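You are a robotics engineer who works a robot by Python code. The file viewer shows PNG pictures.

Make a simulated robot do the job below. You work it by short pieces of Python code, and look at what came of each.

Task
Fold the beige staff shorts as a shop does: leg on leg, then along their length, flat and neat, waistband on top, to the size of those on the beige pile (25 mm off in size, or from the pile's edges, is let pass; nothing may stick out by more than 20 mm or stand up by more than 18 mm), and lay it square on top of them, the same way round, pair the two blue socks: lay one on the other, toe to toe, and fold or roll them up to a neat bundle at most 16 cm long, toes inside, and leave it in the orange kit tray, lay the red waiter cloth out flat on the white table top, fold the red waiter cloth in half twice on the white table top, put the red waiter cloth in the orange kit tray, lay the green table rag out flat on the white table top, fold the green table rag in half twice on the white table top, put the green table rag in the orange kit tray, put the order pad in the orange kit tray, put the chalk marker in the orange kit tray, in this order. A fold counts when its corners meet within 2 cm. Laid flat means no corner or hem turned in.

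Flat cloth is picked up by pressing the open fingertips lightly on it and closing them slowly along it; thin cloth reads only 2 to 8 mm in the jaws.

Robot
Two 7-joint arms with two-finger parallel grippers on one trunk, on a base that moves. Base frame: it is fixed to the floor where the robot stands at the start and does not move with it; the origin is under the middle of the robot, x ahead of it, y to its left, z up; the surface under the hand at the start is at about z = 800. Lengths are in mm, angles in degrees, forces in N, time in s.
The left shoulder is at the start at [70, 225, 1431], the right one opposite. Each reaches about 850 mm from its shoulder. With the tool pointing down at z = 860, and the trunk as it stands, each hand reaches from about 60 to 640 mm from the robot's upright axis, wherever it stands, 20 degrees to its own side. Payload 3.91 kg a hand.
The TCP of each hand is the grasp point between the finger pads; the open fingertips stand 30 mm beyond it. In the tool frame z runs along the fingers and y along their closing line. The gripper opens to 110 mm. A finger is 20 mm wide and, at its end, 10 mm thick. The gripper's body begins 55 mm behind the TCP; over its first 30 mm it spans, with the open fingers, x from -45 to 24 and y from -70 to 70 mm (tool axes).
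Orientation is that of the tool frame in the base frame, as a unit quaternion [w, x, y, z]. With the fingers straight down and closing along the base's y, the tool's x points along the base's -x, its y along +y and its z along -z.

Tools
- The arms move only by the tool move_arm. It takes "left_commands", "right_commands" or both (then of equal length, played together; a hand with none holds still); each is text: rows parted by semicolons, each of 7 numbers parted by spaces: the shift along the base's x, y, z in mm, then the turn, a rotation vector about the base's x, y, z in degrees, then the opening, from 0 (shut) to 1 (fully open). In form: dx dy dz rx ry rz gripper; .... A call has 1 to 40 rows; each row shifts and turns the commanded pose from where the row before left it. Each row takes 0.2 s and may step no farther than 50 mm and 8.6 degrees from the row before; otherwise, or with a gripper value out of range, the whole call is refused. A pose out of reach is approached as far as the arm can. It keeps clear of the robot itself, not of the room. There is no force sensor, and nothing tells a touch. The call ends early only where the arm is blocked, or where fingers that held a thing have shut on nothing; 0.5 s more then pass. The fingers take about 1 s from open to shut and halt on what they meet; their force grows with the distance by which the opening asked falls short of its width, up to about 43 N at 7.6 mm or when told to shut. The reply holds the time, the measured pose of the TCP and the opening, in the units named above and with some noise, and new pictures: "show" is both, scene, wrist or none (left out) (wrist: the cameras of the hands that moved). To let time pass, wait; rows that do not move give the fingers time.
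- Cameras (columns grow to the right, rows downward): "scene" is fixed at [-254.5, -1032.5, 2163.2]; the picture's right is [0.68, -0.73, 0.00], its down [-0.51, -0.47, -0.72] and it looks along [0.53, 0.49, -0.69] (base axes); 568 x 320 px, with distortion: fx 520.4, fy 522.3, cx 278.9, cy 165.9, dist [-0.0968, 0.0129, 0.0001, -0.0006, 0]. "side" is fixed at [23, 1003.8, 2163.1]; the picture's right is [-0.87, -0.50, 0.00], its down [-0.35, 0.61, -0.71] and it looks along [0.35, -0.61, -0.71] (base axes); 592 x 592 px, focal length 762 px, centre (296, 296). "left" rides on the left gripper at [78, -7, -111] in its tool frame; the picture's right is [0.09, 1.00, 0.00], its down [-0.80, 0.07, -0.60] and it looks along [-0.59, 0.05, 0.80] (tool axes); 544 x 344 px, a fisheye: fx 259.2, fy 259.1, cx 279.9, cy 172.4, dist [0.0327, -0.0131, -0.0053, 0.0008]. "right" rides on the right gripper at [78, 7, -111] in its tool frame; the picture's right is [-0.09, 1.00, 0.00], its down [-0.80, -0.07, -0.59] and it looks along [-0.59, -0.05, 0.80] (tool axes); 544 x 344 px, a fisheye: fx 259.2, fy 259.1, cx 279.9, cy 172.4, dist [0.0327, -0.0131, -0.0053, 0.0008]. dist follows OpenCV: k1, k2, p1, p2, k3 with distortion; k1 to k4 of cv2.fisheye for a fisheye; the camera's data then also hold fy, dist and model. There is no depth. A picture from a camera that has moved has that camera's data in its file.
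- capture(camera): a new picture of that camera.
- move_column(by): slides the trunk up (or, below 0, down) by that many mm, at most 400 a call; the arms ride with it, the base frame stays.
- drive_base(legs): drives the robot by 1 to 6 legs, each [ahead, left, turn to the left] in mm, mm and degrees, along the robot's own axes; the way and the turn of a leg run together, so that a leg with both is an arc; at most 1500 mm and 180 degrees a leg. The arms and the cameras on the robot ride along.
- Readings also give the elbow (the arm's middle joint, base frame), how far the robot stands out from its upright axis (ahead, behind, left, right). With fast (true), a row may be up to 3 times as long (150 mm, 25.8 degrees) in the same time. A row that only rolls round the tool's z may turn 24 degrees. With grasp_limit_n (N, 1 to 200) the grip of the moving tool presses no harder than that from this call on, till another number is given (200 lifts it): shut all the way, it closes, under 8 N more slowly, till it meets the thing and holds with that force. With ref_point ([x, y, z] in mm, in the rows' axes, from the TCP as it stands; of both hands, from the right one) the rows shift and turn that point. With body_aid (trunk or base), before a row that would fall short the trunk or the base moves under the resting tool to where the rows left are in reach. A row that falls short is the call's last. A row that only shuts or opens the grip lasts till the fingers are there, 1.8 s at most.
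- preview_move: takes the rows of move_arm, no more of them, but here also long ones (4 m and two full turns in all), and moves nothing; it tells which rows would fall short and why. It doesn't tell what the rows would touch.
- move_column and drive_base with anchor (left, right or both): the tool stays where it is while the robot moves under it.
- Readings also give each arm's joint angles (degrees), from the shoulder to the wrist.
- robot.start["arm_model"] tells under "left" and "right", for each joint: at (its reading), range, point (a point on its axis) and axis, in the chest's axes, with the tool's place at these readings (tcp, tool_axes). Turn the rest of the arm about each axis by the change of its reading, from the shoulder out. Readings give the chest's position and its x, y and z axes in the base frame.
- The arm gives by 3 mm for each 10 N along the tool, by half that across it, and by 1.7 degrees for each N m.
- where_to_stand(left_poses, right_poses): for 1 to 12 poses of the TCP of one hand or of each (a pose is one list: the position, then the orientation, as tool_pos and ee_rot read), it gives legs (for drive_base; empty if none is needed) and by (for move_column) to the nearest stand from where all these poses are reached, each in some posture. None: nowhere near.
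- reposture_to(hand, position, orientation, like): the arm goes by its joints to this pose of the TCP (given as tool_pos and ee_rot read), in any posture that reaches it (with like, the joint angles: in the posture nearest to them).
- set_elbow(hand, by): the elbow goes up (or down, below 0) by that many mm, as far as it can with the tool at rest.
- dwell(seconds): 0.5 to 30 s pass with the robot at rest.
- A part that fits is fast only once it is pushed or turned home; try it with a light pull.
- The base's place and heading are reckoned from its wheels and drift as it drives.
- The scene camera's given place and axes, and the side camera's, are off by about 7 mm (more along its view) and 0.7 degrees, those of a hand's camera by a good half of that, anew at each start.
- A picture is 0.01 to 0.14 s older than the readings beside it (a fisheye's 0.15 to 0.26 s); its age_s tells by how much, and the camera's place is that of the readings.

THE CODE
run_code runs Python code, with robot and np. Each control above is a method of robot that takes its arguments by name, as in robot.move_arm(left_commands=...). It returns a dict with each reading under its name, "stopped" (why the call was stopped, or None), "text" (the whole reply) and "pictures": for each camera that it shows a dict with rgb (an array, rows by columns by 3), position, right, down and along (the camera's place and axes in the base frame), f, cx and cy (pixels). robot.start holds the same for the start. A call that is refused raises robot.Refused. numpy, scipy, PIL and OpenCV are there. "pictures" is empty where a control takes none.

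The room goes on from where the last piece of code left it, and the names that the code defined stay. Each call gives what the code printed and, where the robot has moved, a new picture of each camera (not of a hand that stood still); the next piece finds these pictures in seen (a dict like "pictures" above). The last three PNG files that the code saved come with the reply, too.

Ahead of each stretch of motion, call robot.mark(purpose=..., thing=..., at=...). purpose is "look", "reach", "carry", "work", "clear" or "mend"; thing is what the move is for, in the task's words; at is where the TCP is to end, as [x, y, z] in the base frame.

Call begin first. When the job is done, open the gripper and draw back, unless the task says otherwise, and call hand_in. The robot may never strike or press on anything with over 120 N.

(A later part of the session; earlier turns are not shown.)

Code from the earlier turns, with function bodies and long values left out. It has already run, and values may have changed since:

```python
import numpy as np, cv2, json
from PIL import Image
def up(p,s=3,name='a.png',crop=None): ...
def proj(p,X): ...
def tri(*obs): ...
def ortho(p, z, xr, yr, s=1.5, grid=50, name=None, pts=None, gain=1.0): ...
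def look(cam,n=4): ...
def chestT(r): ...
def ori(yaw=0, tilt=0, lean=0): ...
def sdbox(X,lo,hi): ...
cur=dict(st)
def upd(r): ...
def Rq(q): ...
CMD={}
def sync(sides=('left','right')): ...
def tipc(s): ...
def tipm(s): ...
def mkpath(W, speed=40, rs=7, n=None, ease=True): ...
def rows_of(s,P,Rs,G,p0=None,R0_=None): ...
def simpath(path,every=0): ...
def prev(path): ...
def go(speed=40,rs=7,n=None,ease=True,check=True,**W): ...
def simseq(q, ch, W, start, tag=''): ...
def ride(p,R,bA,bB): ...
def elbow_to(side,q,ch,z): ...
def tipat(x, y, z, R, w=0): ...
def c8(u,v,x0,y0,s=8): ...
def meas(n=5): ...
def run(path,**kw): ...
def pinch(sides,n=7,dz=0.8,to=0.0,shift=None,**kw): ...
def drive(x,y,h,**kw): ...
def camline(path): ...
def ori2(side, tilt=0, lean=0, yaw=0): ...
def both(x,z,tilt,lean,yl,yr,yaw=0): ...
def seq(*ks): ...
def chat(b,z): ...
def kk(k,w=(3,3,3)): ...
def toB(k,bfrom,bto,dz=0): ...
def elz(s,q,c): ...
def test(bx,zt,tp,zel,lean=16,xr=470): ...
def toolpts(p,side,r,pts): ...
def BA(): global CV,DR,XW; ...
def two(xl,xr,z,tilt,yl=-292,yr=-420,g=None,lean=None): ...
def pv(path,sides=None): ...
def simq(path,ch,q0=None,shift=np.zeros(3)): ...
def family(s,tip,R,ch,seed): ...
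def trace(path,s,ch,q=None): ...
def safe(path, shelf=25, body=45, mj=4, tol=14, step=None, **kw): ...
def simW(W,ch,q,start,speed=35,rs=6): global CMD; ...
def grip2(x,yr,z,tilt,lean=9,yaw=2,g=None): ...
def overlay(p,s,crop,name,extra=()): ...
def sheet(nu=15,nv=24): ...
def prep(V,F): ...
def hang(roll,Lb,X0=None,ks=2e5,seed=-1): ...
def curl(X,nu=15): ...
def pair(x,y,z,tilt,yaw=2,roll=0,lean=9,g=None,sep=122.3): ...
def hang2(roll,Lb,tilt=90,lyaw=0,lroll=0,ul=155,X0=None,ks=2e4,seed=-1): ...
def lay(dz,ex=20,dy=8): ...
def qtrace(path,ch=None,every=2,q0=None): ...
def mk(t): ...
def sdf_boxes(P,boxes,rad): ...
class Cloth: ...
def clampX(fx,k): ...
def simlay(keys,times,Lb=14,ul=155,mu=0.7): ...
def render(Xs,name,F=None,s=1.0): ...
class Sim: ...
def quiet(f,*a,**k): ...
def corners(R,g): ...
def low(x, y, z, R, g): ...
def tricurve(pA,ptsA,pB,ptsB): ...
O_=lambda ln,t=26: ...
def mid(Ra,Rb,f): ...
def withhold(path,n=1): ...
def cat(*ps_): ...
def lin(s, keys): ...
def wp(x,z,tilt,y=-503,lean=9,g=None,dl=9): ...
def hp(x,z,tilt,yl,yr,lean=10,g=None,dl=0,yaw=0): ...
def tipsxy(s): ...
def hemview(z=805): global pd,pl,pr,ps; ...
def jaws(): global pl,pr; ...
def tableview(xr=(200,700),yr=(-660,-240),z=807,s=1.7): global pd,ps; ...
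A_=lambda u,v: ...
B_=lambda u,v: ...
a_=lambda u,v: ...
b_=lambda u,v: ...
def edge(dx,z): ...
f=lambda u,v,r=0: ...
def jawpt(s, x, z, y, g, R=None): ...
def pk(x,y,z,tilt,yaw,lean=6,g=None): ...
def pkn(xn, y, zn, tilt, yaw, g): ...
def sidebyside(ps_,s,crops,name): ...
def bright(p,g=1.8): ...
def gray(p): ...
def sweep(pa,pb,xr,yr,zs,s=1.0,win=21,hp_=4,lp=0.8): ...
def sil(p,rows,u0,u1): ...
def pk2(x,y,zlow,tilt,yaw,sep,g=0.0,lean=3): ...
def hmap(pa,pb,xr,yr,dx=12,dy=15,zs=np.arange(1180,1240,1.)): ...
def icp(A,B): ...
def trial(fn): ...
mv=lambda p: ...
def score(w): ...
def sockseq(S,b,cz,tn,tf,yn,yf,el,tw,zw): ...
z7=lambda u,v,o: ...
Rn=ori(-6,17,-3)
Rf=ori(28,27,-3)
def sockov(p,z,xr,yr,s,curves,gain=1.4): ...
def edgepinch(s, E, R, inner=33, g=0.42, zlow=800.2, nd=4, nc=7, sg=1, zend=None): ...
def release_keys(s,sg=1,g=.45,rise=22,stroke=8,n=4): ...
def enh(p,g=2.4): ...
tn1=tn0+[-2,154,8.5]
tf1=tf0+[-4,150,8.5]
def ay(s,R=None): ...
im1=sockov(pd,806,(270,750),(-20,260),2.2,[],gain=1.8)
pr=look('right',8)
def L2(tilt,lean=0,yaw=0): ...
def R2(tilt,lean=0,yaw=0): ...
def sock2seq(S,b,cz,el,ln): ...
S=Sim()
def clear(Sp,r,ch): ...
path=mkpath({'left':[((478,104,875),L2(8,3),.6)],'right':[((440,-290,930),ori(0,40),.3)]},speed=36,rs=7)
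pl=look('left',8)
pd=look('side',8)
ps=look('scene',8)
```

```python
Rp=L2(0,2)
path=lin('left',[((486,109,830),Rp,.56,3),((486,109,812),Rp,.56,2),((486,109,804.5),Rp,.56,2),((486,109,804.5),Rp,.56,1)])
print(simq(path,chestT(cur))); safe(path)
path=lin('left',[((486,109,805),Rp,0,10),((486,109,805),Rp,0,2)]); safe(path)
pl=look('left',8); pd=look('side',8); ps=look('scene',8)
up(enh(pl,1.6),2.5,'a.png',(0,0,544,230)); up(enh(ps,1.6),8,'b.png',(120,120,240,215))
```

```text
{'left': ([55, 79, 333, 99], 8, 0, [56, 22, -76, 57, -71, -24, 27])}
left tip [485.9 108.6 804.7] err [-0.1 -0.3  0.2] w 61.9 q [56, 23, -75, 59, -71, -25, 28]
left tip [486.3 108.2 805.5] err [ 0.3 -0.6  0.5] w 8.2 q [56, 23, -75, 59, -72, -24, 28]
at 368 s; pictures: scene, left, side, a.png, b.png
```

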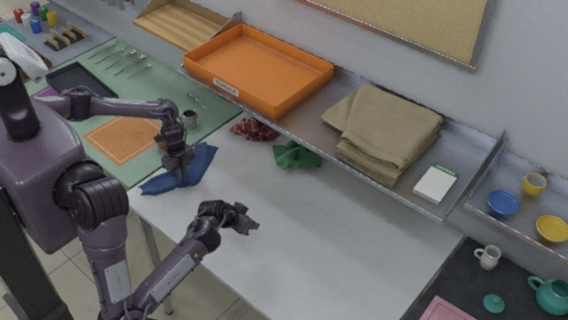

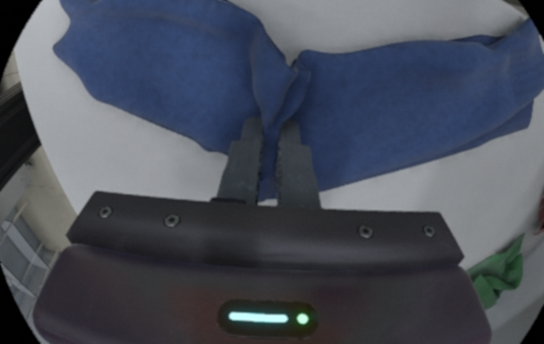

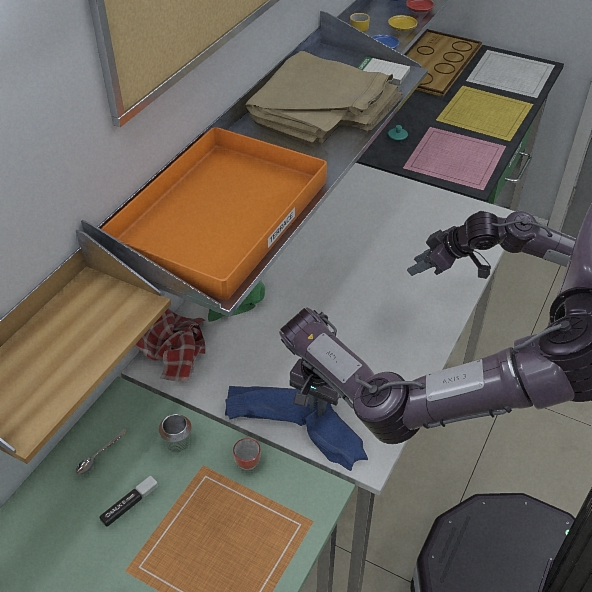

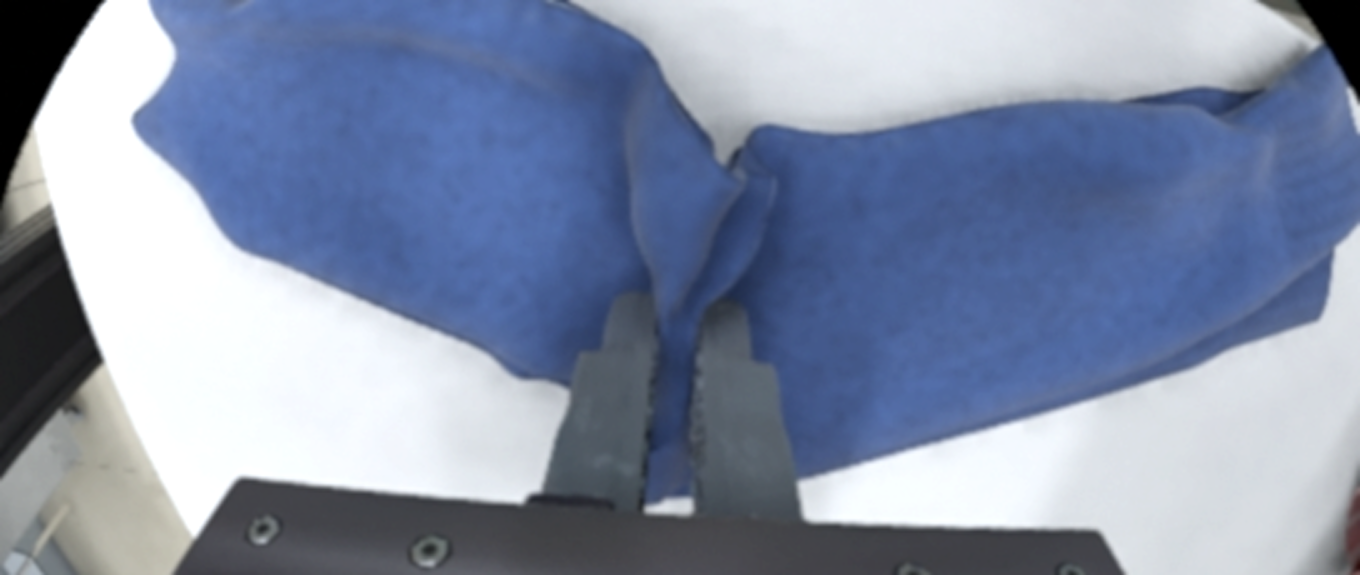

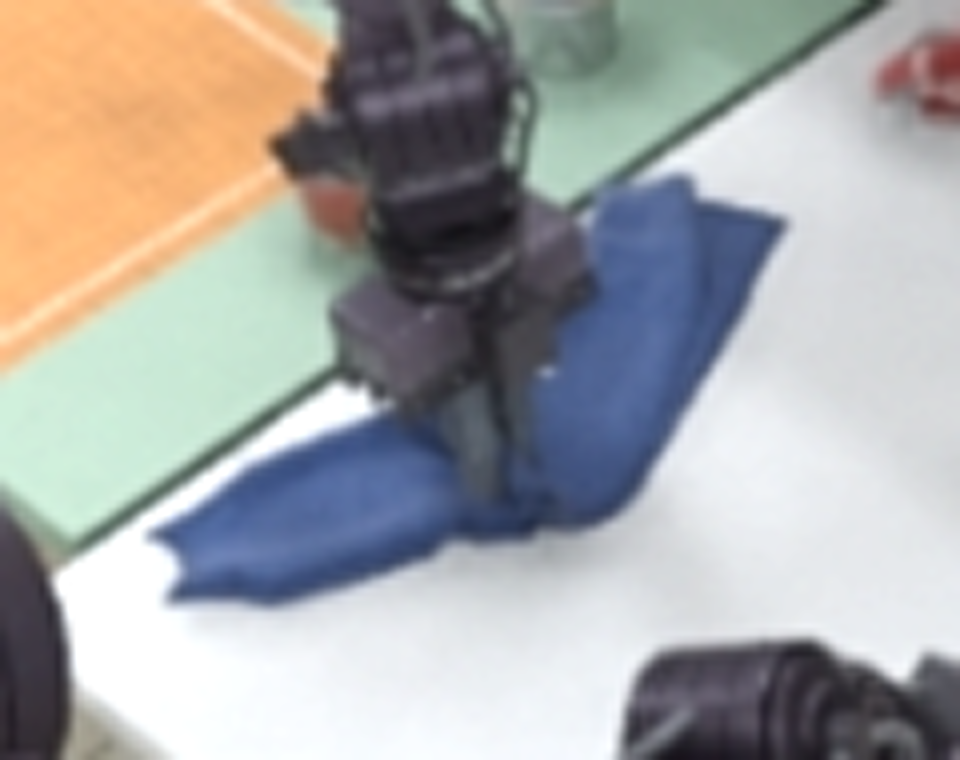

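```python
robot.mark(purpose='work',thing='blue socks',at=[500,115,1060])
path=mkpath({'left':[((488,110,890),L2(6,10),0),((495,115,1040),L2(30,20),0)]},speed=28,rs=5)
print(simq(path,chestT(cur))); safe(path)
pl=look('left',8); pd=look('side',8); ps=look('scene',8); pr=look('right',8)
up(enh(pl,1.6),2.5,'a.png',(0,0,544,230)); sidebyside([enh(ps,1.6),enh(pd,1.6)],6,[(110,70,240,215),(260,280,390,425)],'b.png')
```

```text
{'left': ([63, 94, 335, 99], 10, 0, [54, 57, -57, 113, -62, -23, 34])}
left tip [ 494.9  114.1 1039.8] err [-0.  -1.  -0.1] w 8.0 q [54, 57, -57, 114, -62, -23, 35]
at 372 s; pictures: scene, left, side, a.png, b.png
```

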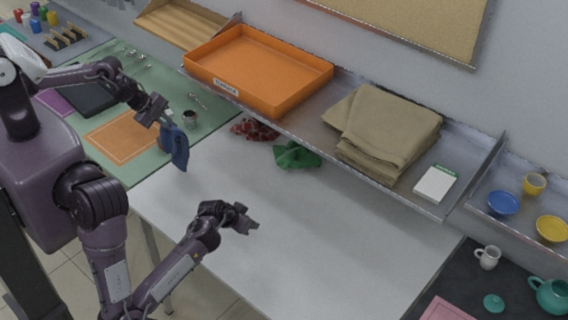

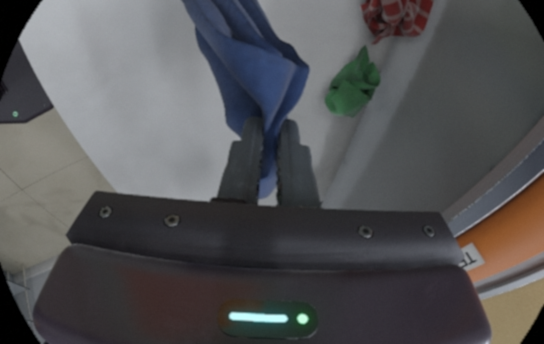

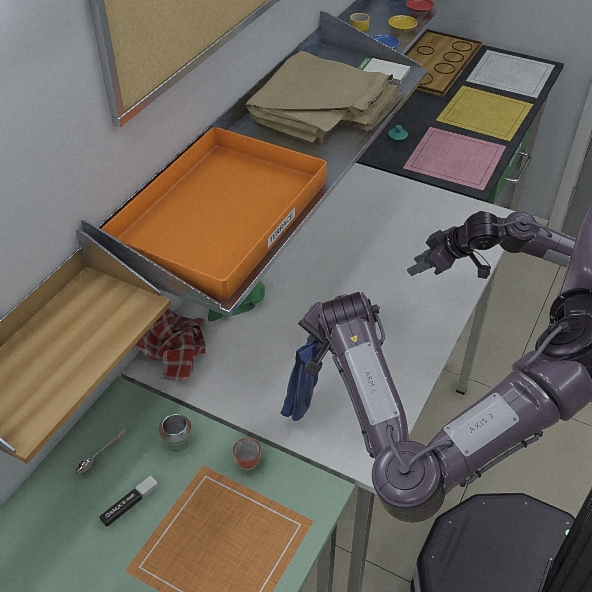

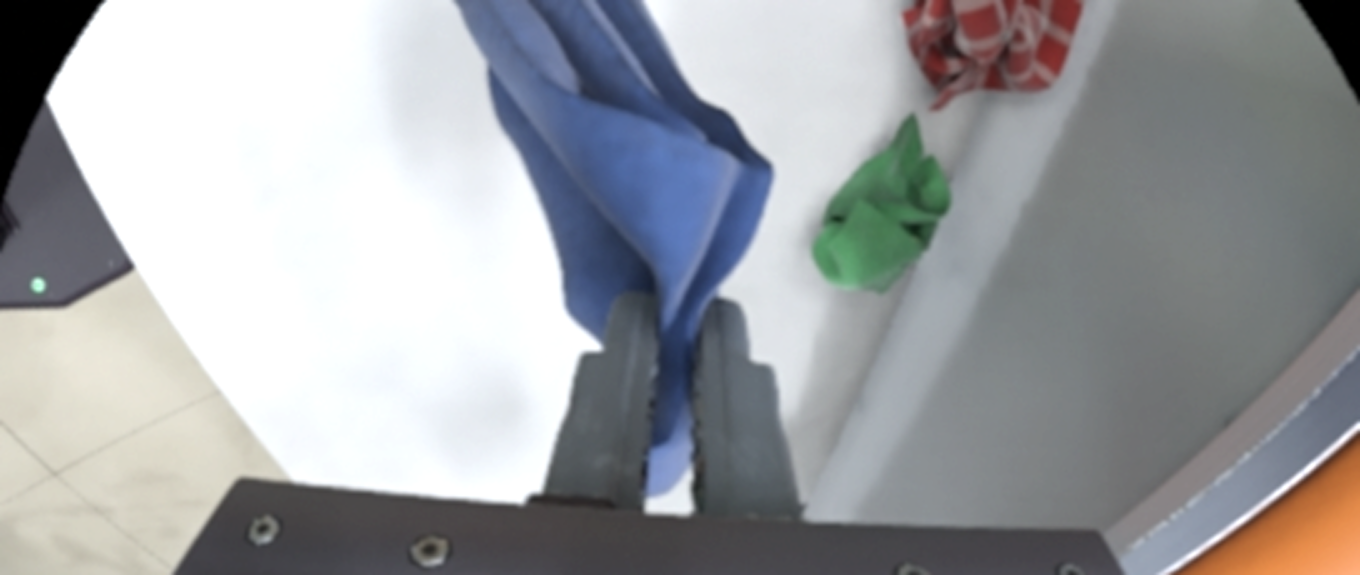

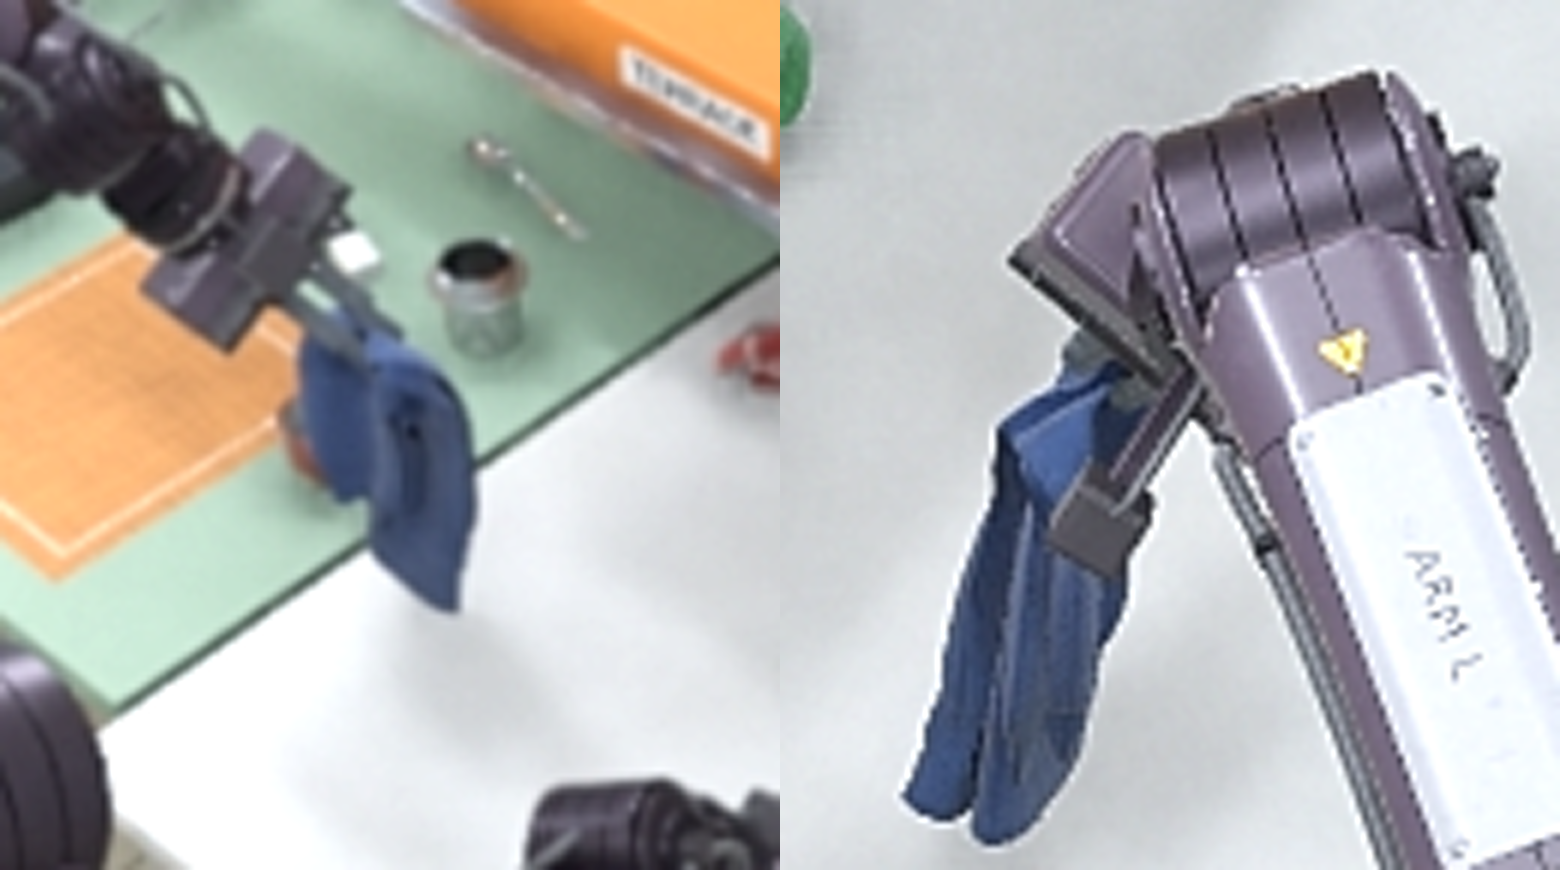

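```python
print(tri((ps,185.5,171),(pd,296.5,419.5)),tri((ps,185.5,171),(pd,280.5,413)),tri((ps,167,153),(pd,300,411)))
t=tipm('left')-[15,-3,0]
def planeview(p,x,yr,zr,s=2.5,gain=1.6):
    ys=np.arange(yr[1],yr[0],-1/s); zs=np.arange(zr[1],zr[0],-1/s); Y,Z=np.meshgrid(ys,zs); uv=proj(p,np.stack([np.full_like(Y,x),Y,Z],-1)).astype(np.float32)
    im=np.clip(cv2.remap(p['rgb'],uv[...,0],uv[...,1],cv2.INTER_CUBIC)*gain,0,255).astype(np.uint8)
    for z in range(int(np.ceil(zr[0]/50))*50,int(zr[1]),50): r=int((zr[1]-z)*s); cv2.line(im,(0,r),(im.shape[1],r),(255,255,0),1); cv2.putText(im,str(z),(2,r-2),0,0.45,(255,0,0),1)
    for y in range(int(np.ceil(yr[0]/50))*50,int(yr[1]),50): c=int((yr[1]-y)*s); cv2.line(im,(c,0),(c,im.shape[0]),(255,255,0),1); cv2.putText(im,str(y),(c+2,12),0,0.45,(255,0,0),1)
    return im
Image.fromarray(np.hstack([planeview(ps,t[0]-5,(0,230),(800,1100)),planeview(pd,t[0],(0,230),(800,1100))])).save('a.png')
Image.fromarray(np.hstack([ortho(p,1211,(580,950),(-240,260),1.6,50) for p in(ps,pd)])).save('b.png')
Image.fromarray(np.hstack([ortho(p,1156,(580,950),(-240,260),1.6,50) for p in(ps,pd)])).save('c.png')
```

```text
(array([509.4, 145. , 793. ]), [4.6, 4.6]) (array([531. , 151.8, 790. ]), [12.9, 12.9]) (array([475.8, 183.5, 887.1]), [0.0, 0.0])
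at 372 s; pictures: a.png, b.png, c.png
```

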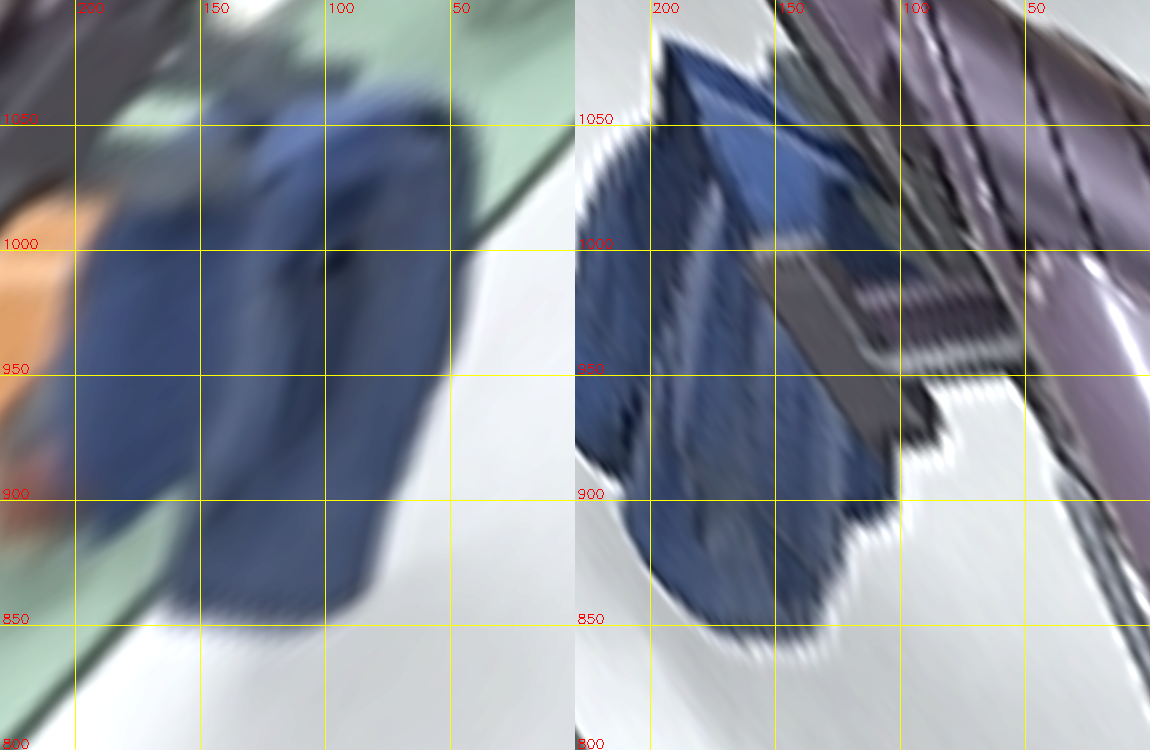

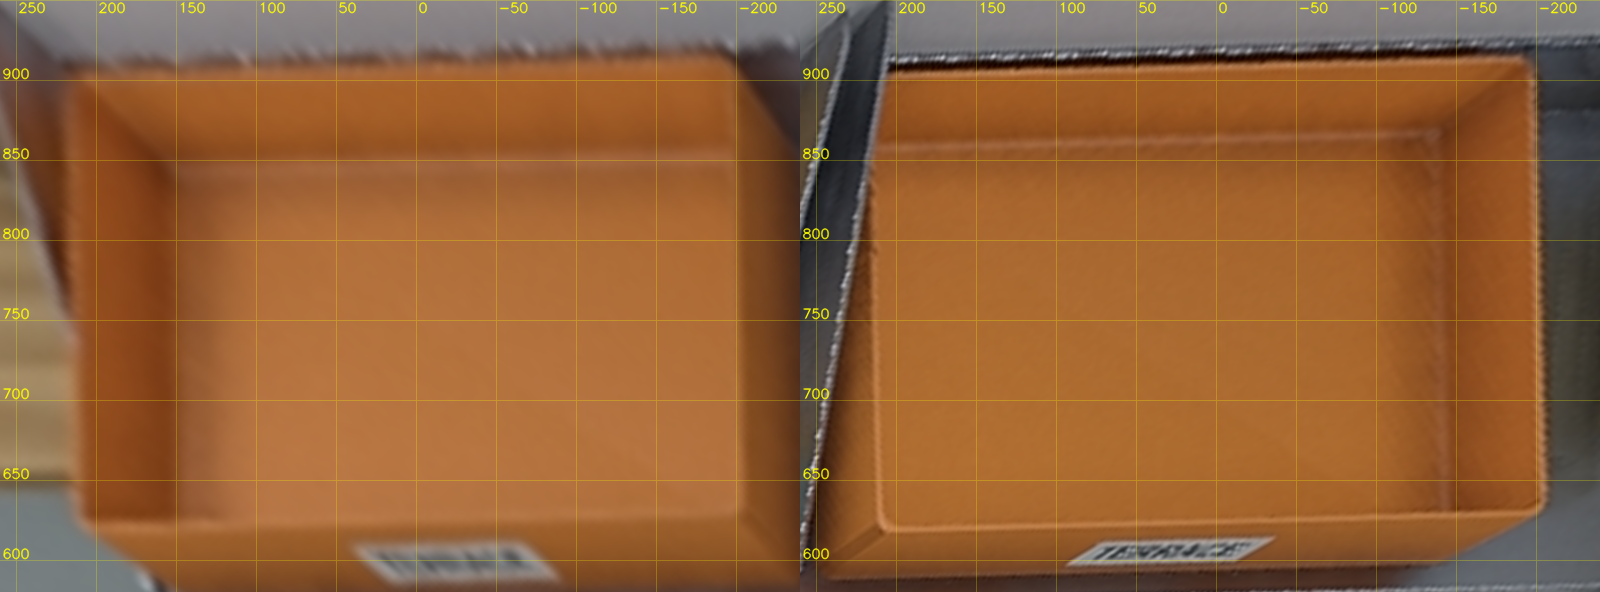

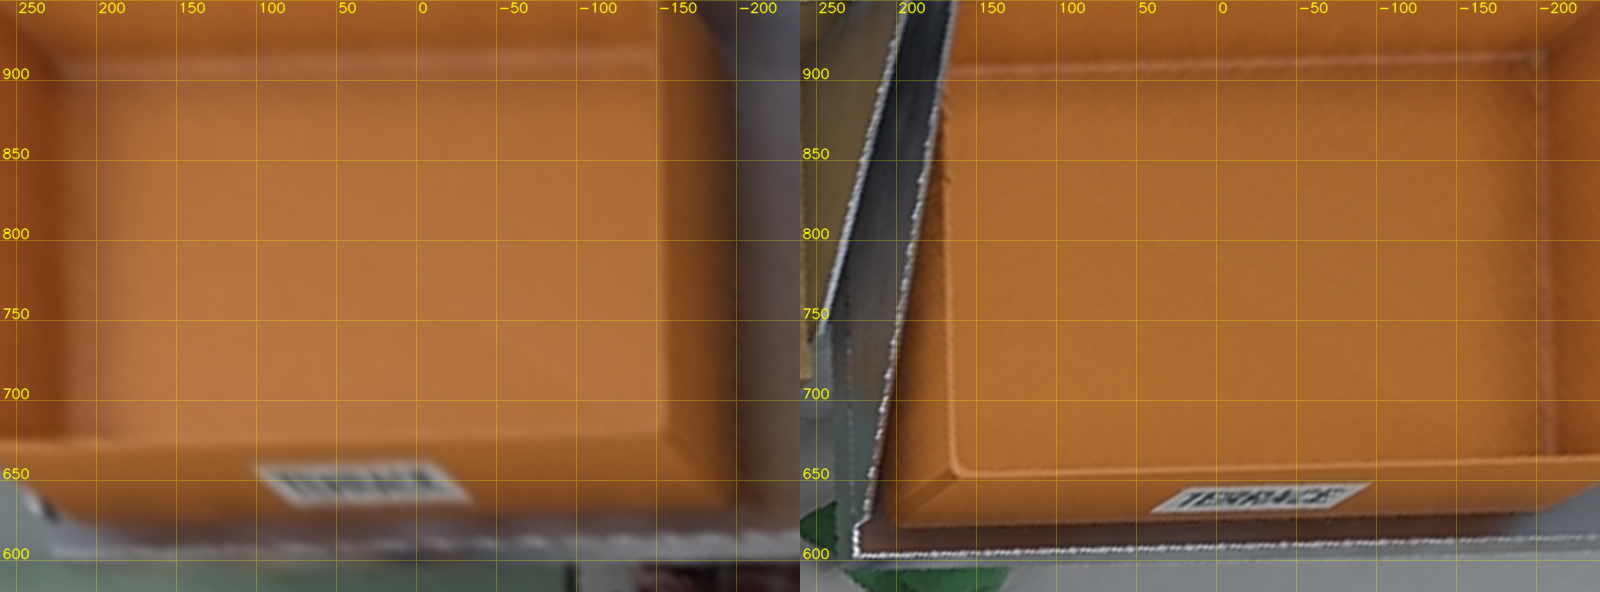

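```python
robot.mark(purpose='carry',thing='blue socks',at=[820,122,1230])
upd(robot.move_column(by=105)); sync()
path=mkpath({'left':[((515,120,1290),L2(55,20),0),((560,122,1425),L2(70,20),0),((640,122,1440),L2(70,20),0),((688,122,1395),L2(62,20),0)]},speed=[38,38,30,20],rs=6)
print(simq(path,chestT(cur))); safe(path)
pl=look('left',8); pd=look('side',8); ps=look('scene',8)
sidebyside([enh(ps,1.4),enh(pd,1.4)],5,[(160,0,300,140),(140,140,300,280)],'b.png')
```

```text
{'left': ([123, 99, 237, 99], 15, 0, [75, 44, -51, 89, -53, -25, 10])}
left tip [ 687.5  121.5 1396. ] err [-0.5 -0.4  0.9] w 7.8 q [75, 45, -50, 91, -53, -25, 11]
at 380 s; pictures: scene, right, left, side, b.png
```

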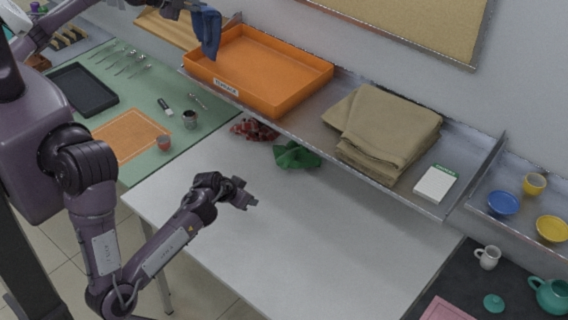

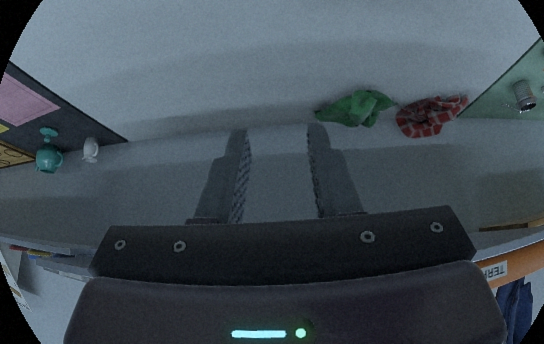

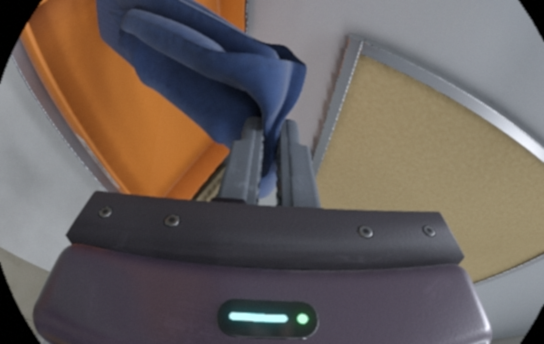

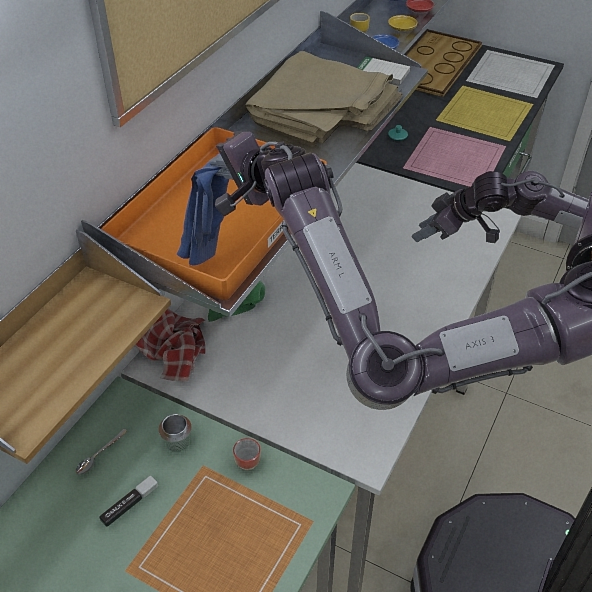

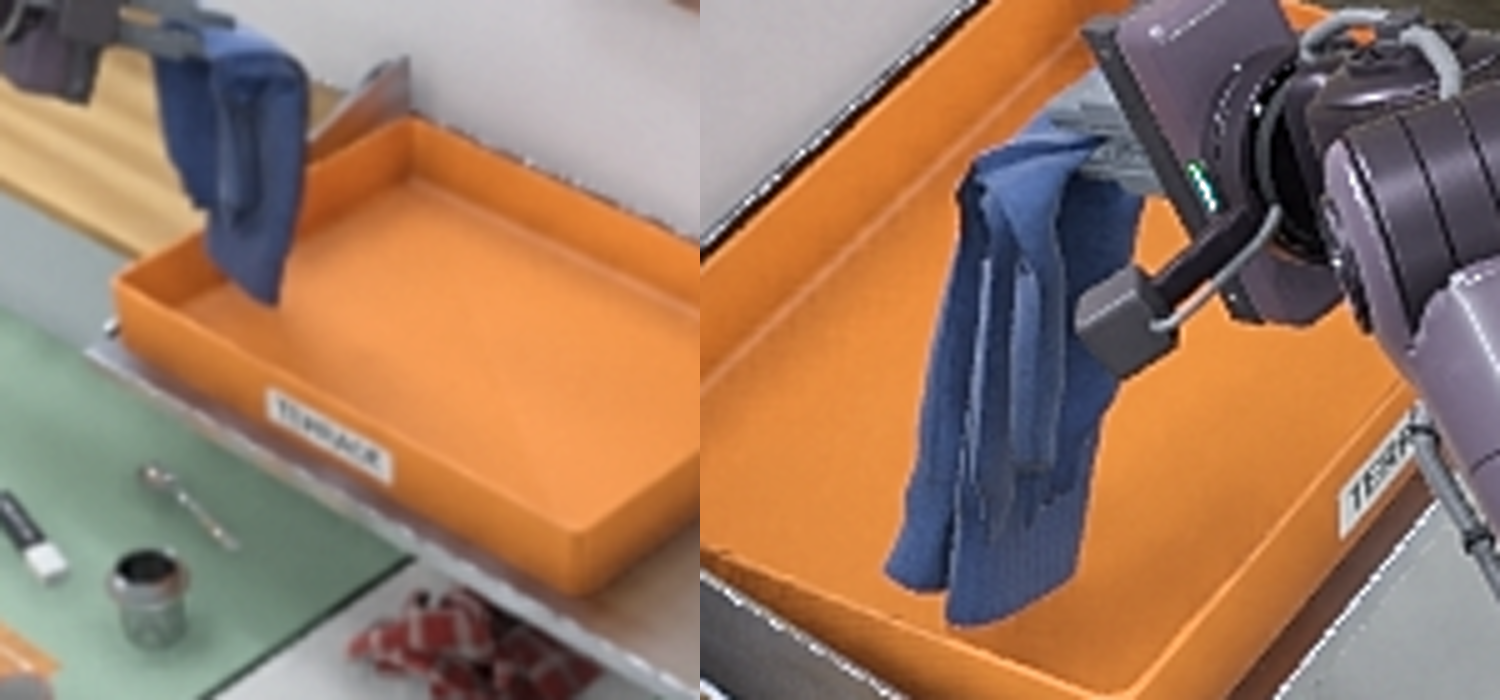

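```python
print(tri((ps,214.6,60.2),(pd,214.6,254.6)),tri((ps,201.5,49),(pd,190,264.5)))
path=mkpath({'left':[((680,122,1372),L2(58,20),0),((712,122,1335),L2(54,20),0),((775,122,1275),L2(46,20),0),((825,122,1232),L2(40,20),0)]},speed=17,rs=5)
print(simq(path,chestT(cur))); safe(path)
pl=look('left',8); pd=look('side',8); ps=look('scene',8)
sidebyside([enh(ps,1.4),enh(pd,1.4)],5,[(160,0,300,140),(120,170,280,310)],'b.png')
Image.fromarray(np.hstack([ortho(p,1166,(600,920),(0,260),2,25,gain=1.3) for p in(pl,ps,pd)])).save('a.png')
```

```text
(array([ 694. ,  135. , 1185.9]), [3.7, 3.7]) (array([ 699.3,  199.8, 1204.7]), [1.5, 1.5])
{'left': ([49, 99, 81, 99], 0, 7, [89, 1, -147, 5, -7, 46, 63])}
{'left': ([49, 99, 81, 99], 0, 7, [89, 1, -147, 5, -7, 46, 63])}
Traceback (most recent call last):
  File "code208", line 3, in <module>
    print(simq(path,chestT(cur))); safe(path)
                                   ~~~~^^^^^^
  File "code59", line 6, in safe
    if bad: print(o); raise RuntimeError('margins')
                      ^^^^^^^^^^^^^^^^^^^^^^^^^^^^^
RuntimeError: margins
at 380 s; pictures: none, as the robot has not moved
```

```python
path=mkpath({'left':[((678,112,1372),L2(58,25),0),((708,112,1335),L2(55,25),0),((765,114,1278),L2(52,25),0),((808,116,1238),L2(50,25),0)]},speed=17,rs=5)
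print(simq(path,chestT(cur))); safe(path)
pl=look('left',8); pd=look('side',8); ps=look('scene',8)
sidebyside([enh(ps,1.4),enh(pd,1.4)],5,[(160,0,300,140),(120,170,280,310)],'b.png')
Image.fromarray(np.hstack([ortho(p,1166,(600,920),(0,260),2,25,gain=1.3) for p in(pl,ps,pd)])).save('a.png')
```

```text
{'left': ([33, 99, 110, 99], 26, 0, [81, 17, -62, 29, -45, 0, -14])}
left tip [ 807.5  115.  1237.9] err [-0.5 -1.  -0.1] w 7.8 q [79, 19, -60, 34, -45, -2, -13]
at 385 s; pictures: scene, left, side, b.png, a.png
```

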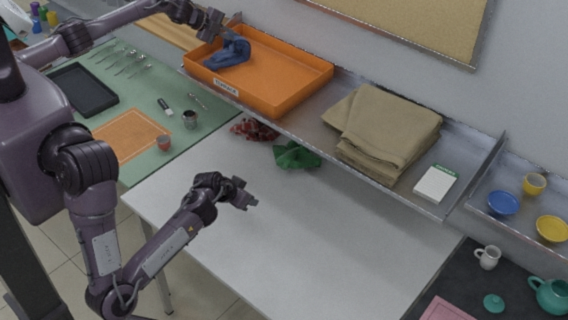

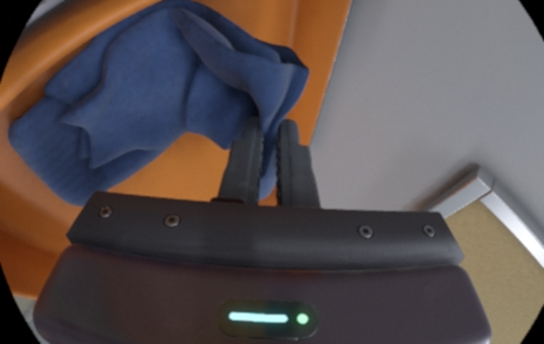

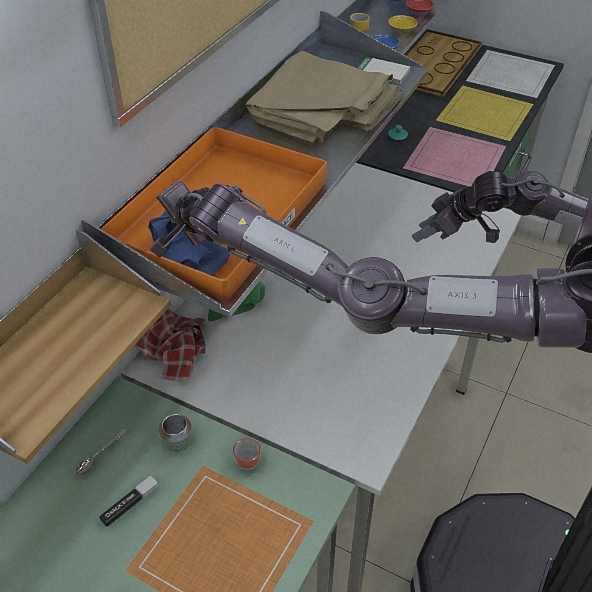

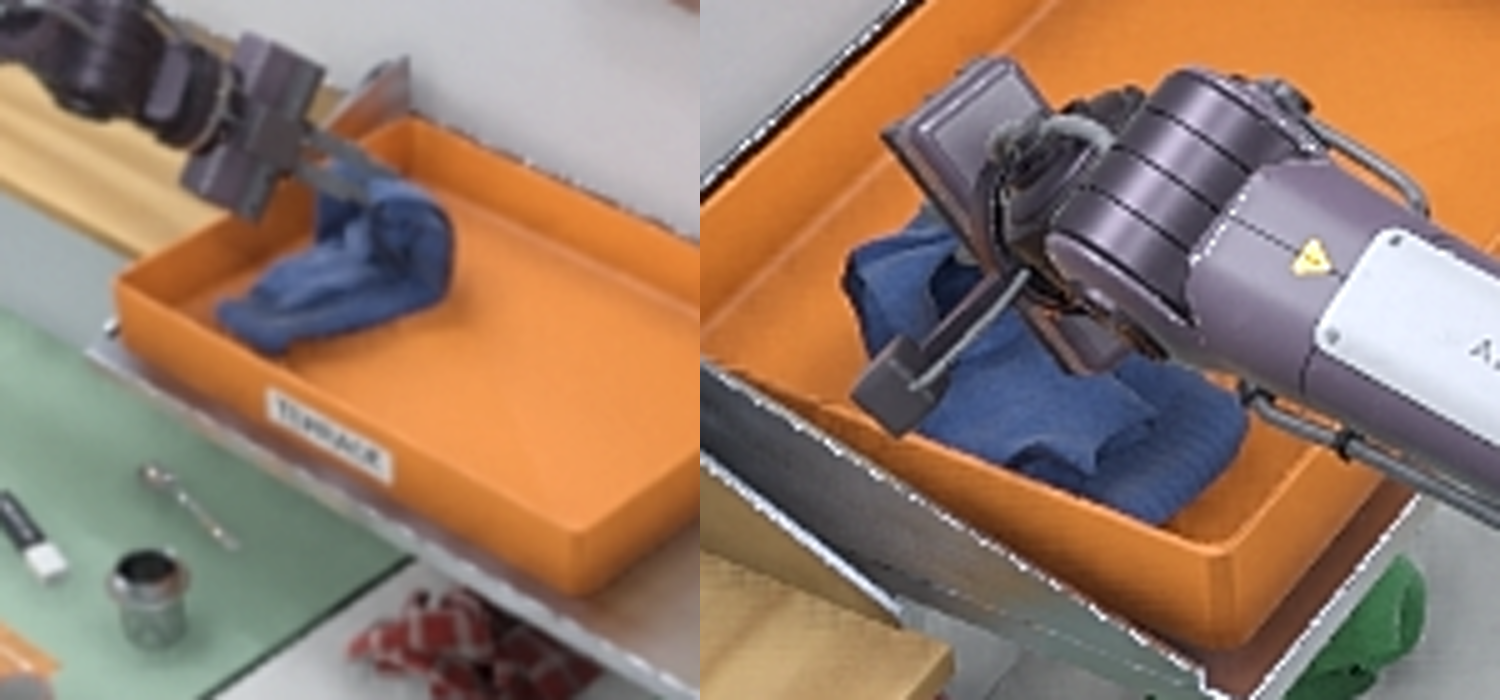

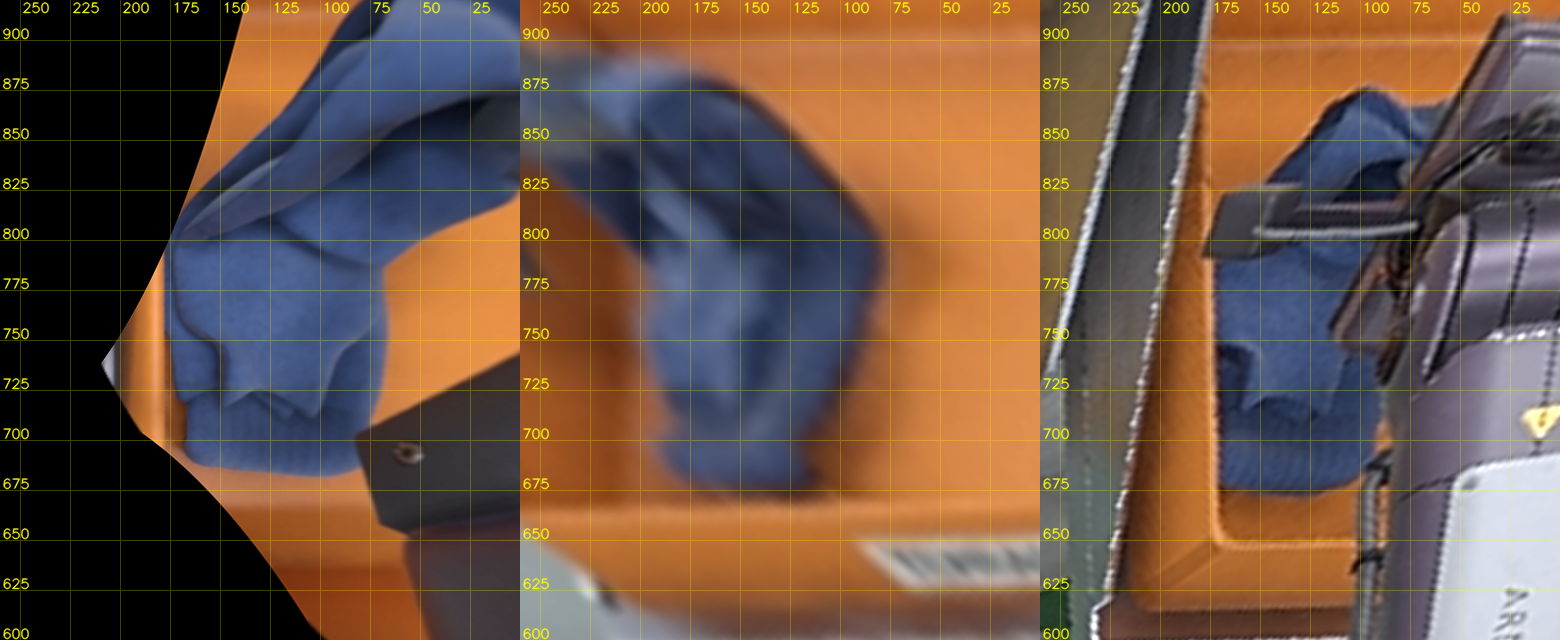

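```python
robot.mark(purpose='work',thing='blue socks',at=[698,128,1225])
path=mkpath({'left':[((772,118,1246),L2(40,22),0),((735,119,1228),L2(28,18),0),((706,120,1200),L2(18,14),0)]},speed=13,rs=4.5)
print(simq(path,chestT(cur))); safe(path,shelf=10)
pl=look('left',8); pd=look('side',8); ps=look('scene',8)
sidebyside([enh(ps,1.4),enh(pd,1.4)],5,[(160,0,300,140),(120,170,280,310)],'b.png')
Image.fromarray(np.hstack([ortho(p,1180,(600,920),(0,260),2,25,gain=1.3) for p in(pl,ps,pd)])).save('a.png')
```

```text
{'left': ([39, 99, 114, 99], 0, 0, [91, 4, -45, 2, -73, -29, -14])}
{'left': ([39, 99, 114, 99], 0, 0, [91, 4, -45, 2, -73, -29, -14])}
Traceback (most recent call last):
  File "code210", line 3, in <module>
    print(simq(path,chestT(cur))); safe(path,shelf=10)
                                   ~~~~^^^^^^^^^^^^^^^
  File "code59", line 6, in safe
    if bad: print(o); raise RuntimeError('margins')
                      ^^^^^^^^^^^^^^^^^^^^^^^^^^^^^
RuntimeError: margins
at 385 s; pictures: none, as the robot has not moved
```

```python
for tl in(22,26,30):
    path=mkpath({'left':[((772,118,1246),L2(46,23),0),((735,119,1228),L2(tl+10,21),0),((706,120,1200),L2(tl,18),0)]},speed=13,rs=4.5)
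    P,R=path['left'][0][-1],path['left'][1][-1]
    print(tl,simq(path,chestT(cur)),min((P+R@np.array([x,y,-55]))[2] for x in(-45,24) for y in(-70,70)).round())
tl=26
path=mkpath({'left':[((772,118,1246),L2(46,23),0),((735,119,1228),L2(tl+10,21),0),((706,120,1200),L2(tl,18),0)]},speed=13,rs=4.5)
safe(path,shelf=0)
pl=look('left',8); pd=look('side',8); ps=look('scene',8)
sidebyside([enh(ps,1.4),enh(pd,1.4)],5,[(160,0,300,140),(120,170,280,310)],'b.png')
Image.fromarray(np.hstack([ortho(p,1180,(600,920),(0,260),2,25,gain=1.3) for p in(pl,ps,pd)])).save('a.png')
```

```text
22 {'left': ([35, 99, 116, 99], 9, 0, [85, 16, -61, 30, -74, -12, 3])} 1242.0
26 {'left': ([29, 99, 116, 99], 13, 0, [81, 22, -59, 42, -71, -15, 6])} 1235.0
30 {'left': ([23, 99, 116, 99], 16, 0, [77, 26, -58, 51, -67, -17, 8])} 1229.0
left tip [ 704.9  119.3 1200.6] err [-1.2 -0.7  0.6] w 7.6 q [80, 23, -59, 46, -71, -15, 8]
at 388 s; pictures: scene, left, side, b.png, a.png
```

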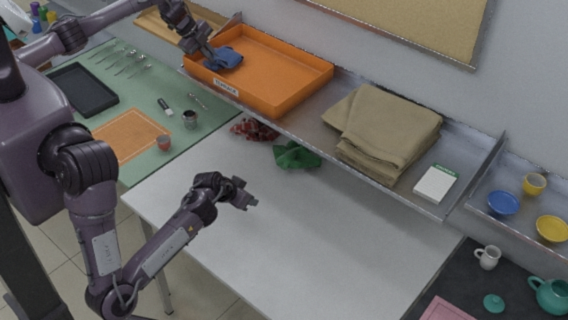

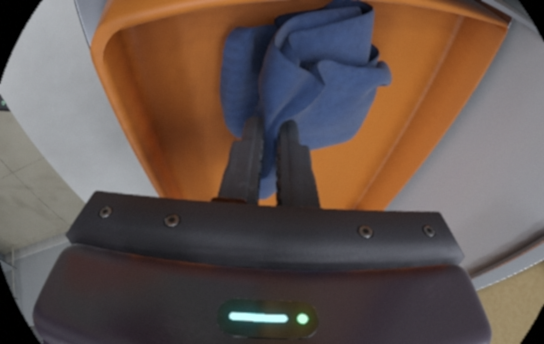

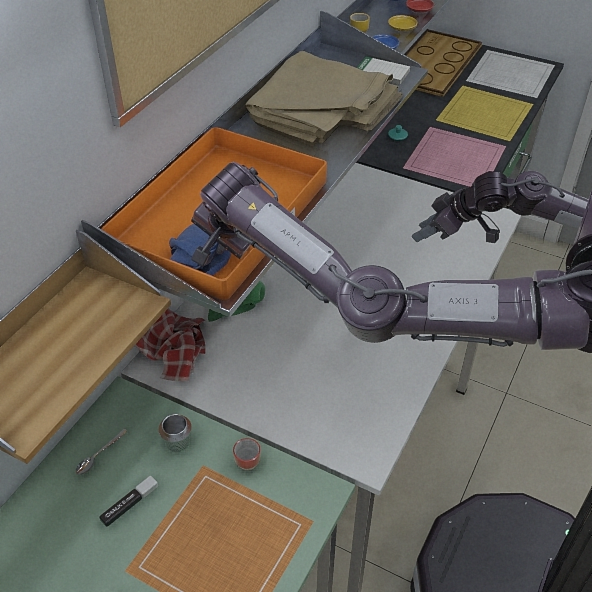

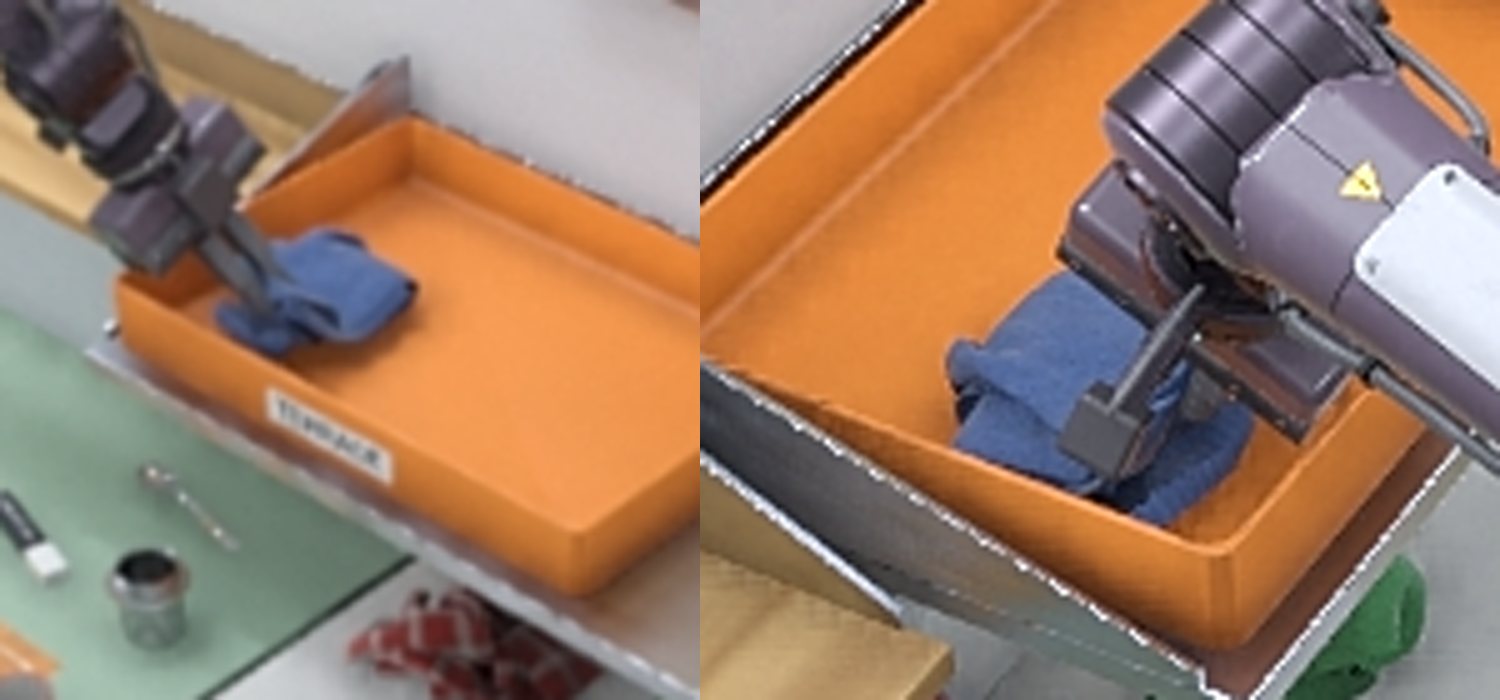

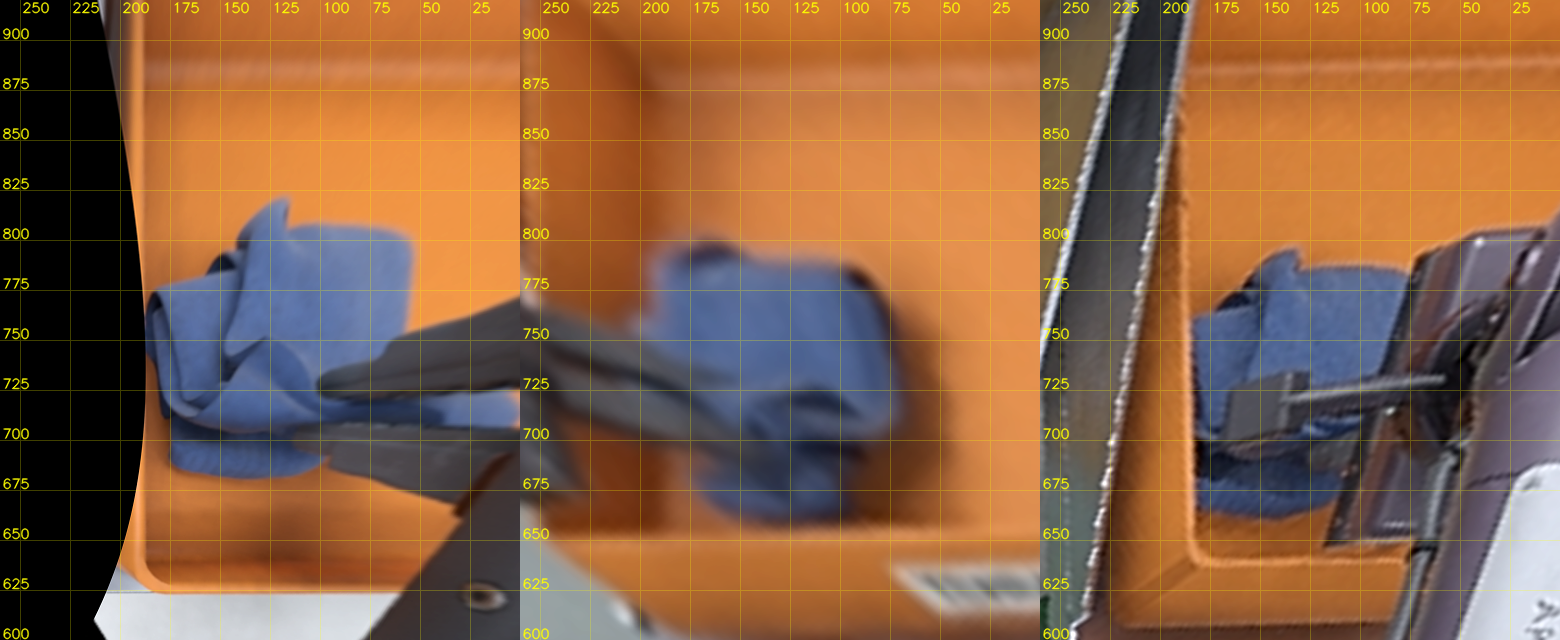

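```python
robot.mark(purpose='clear',thing='blue socks',at=[660,130,1300])
R=L2(26,18); R1=L2(24,14)
path=lin('left',[((701,120,1199),R,0,1),((693,120,1200),R,.22,3),((690,120,1222),R1,.2,2),((692,120,1238),R1,.0,2),((693,122,1215),R1,0,2),((693,122,1198),R1,0,2),((693,122,1198),R1,0,1),((688,124,1240),L2(30,14),0,2)])
print(simq(path,chestT(cur))); safe(path,shelf=0)
path=mkpath({'left':[((660,130,1275),L2(38,14),0)]},speed=25); safe(path,shelf=0)
plA=look('left',8); pd=look('side',8); ps=look('scene',8)
sidebyside([enh(ps,1.6),enh(pd,1.6)],7,[(180,20,280,110),(150,200,260,290)],'b.png')
up(enh(plA,1.6),4,'a.png',(180,0,420,180))
```

```text
{'left': ([29, 99, 172, 99], 5, 0, [80, 27, -58, 59, -74, -21, 15])}
left tip [ 687.6  123.9 1240.3] err [-0.4 -0.1  0.3] w 0.0 q [80, 28, -57, 61, -75, -22, 16]
left tip [ 658.7  129.7 1276.5] err [-1.4 -0.4  1.5] w 0.0 q [76, 38, -55, 81, -73, -25, 23]
at 392 s; pictures: scene, left, side, b.png, a.png
```

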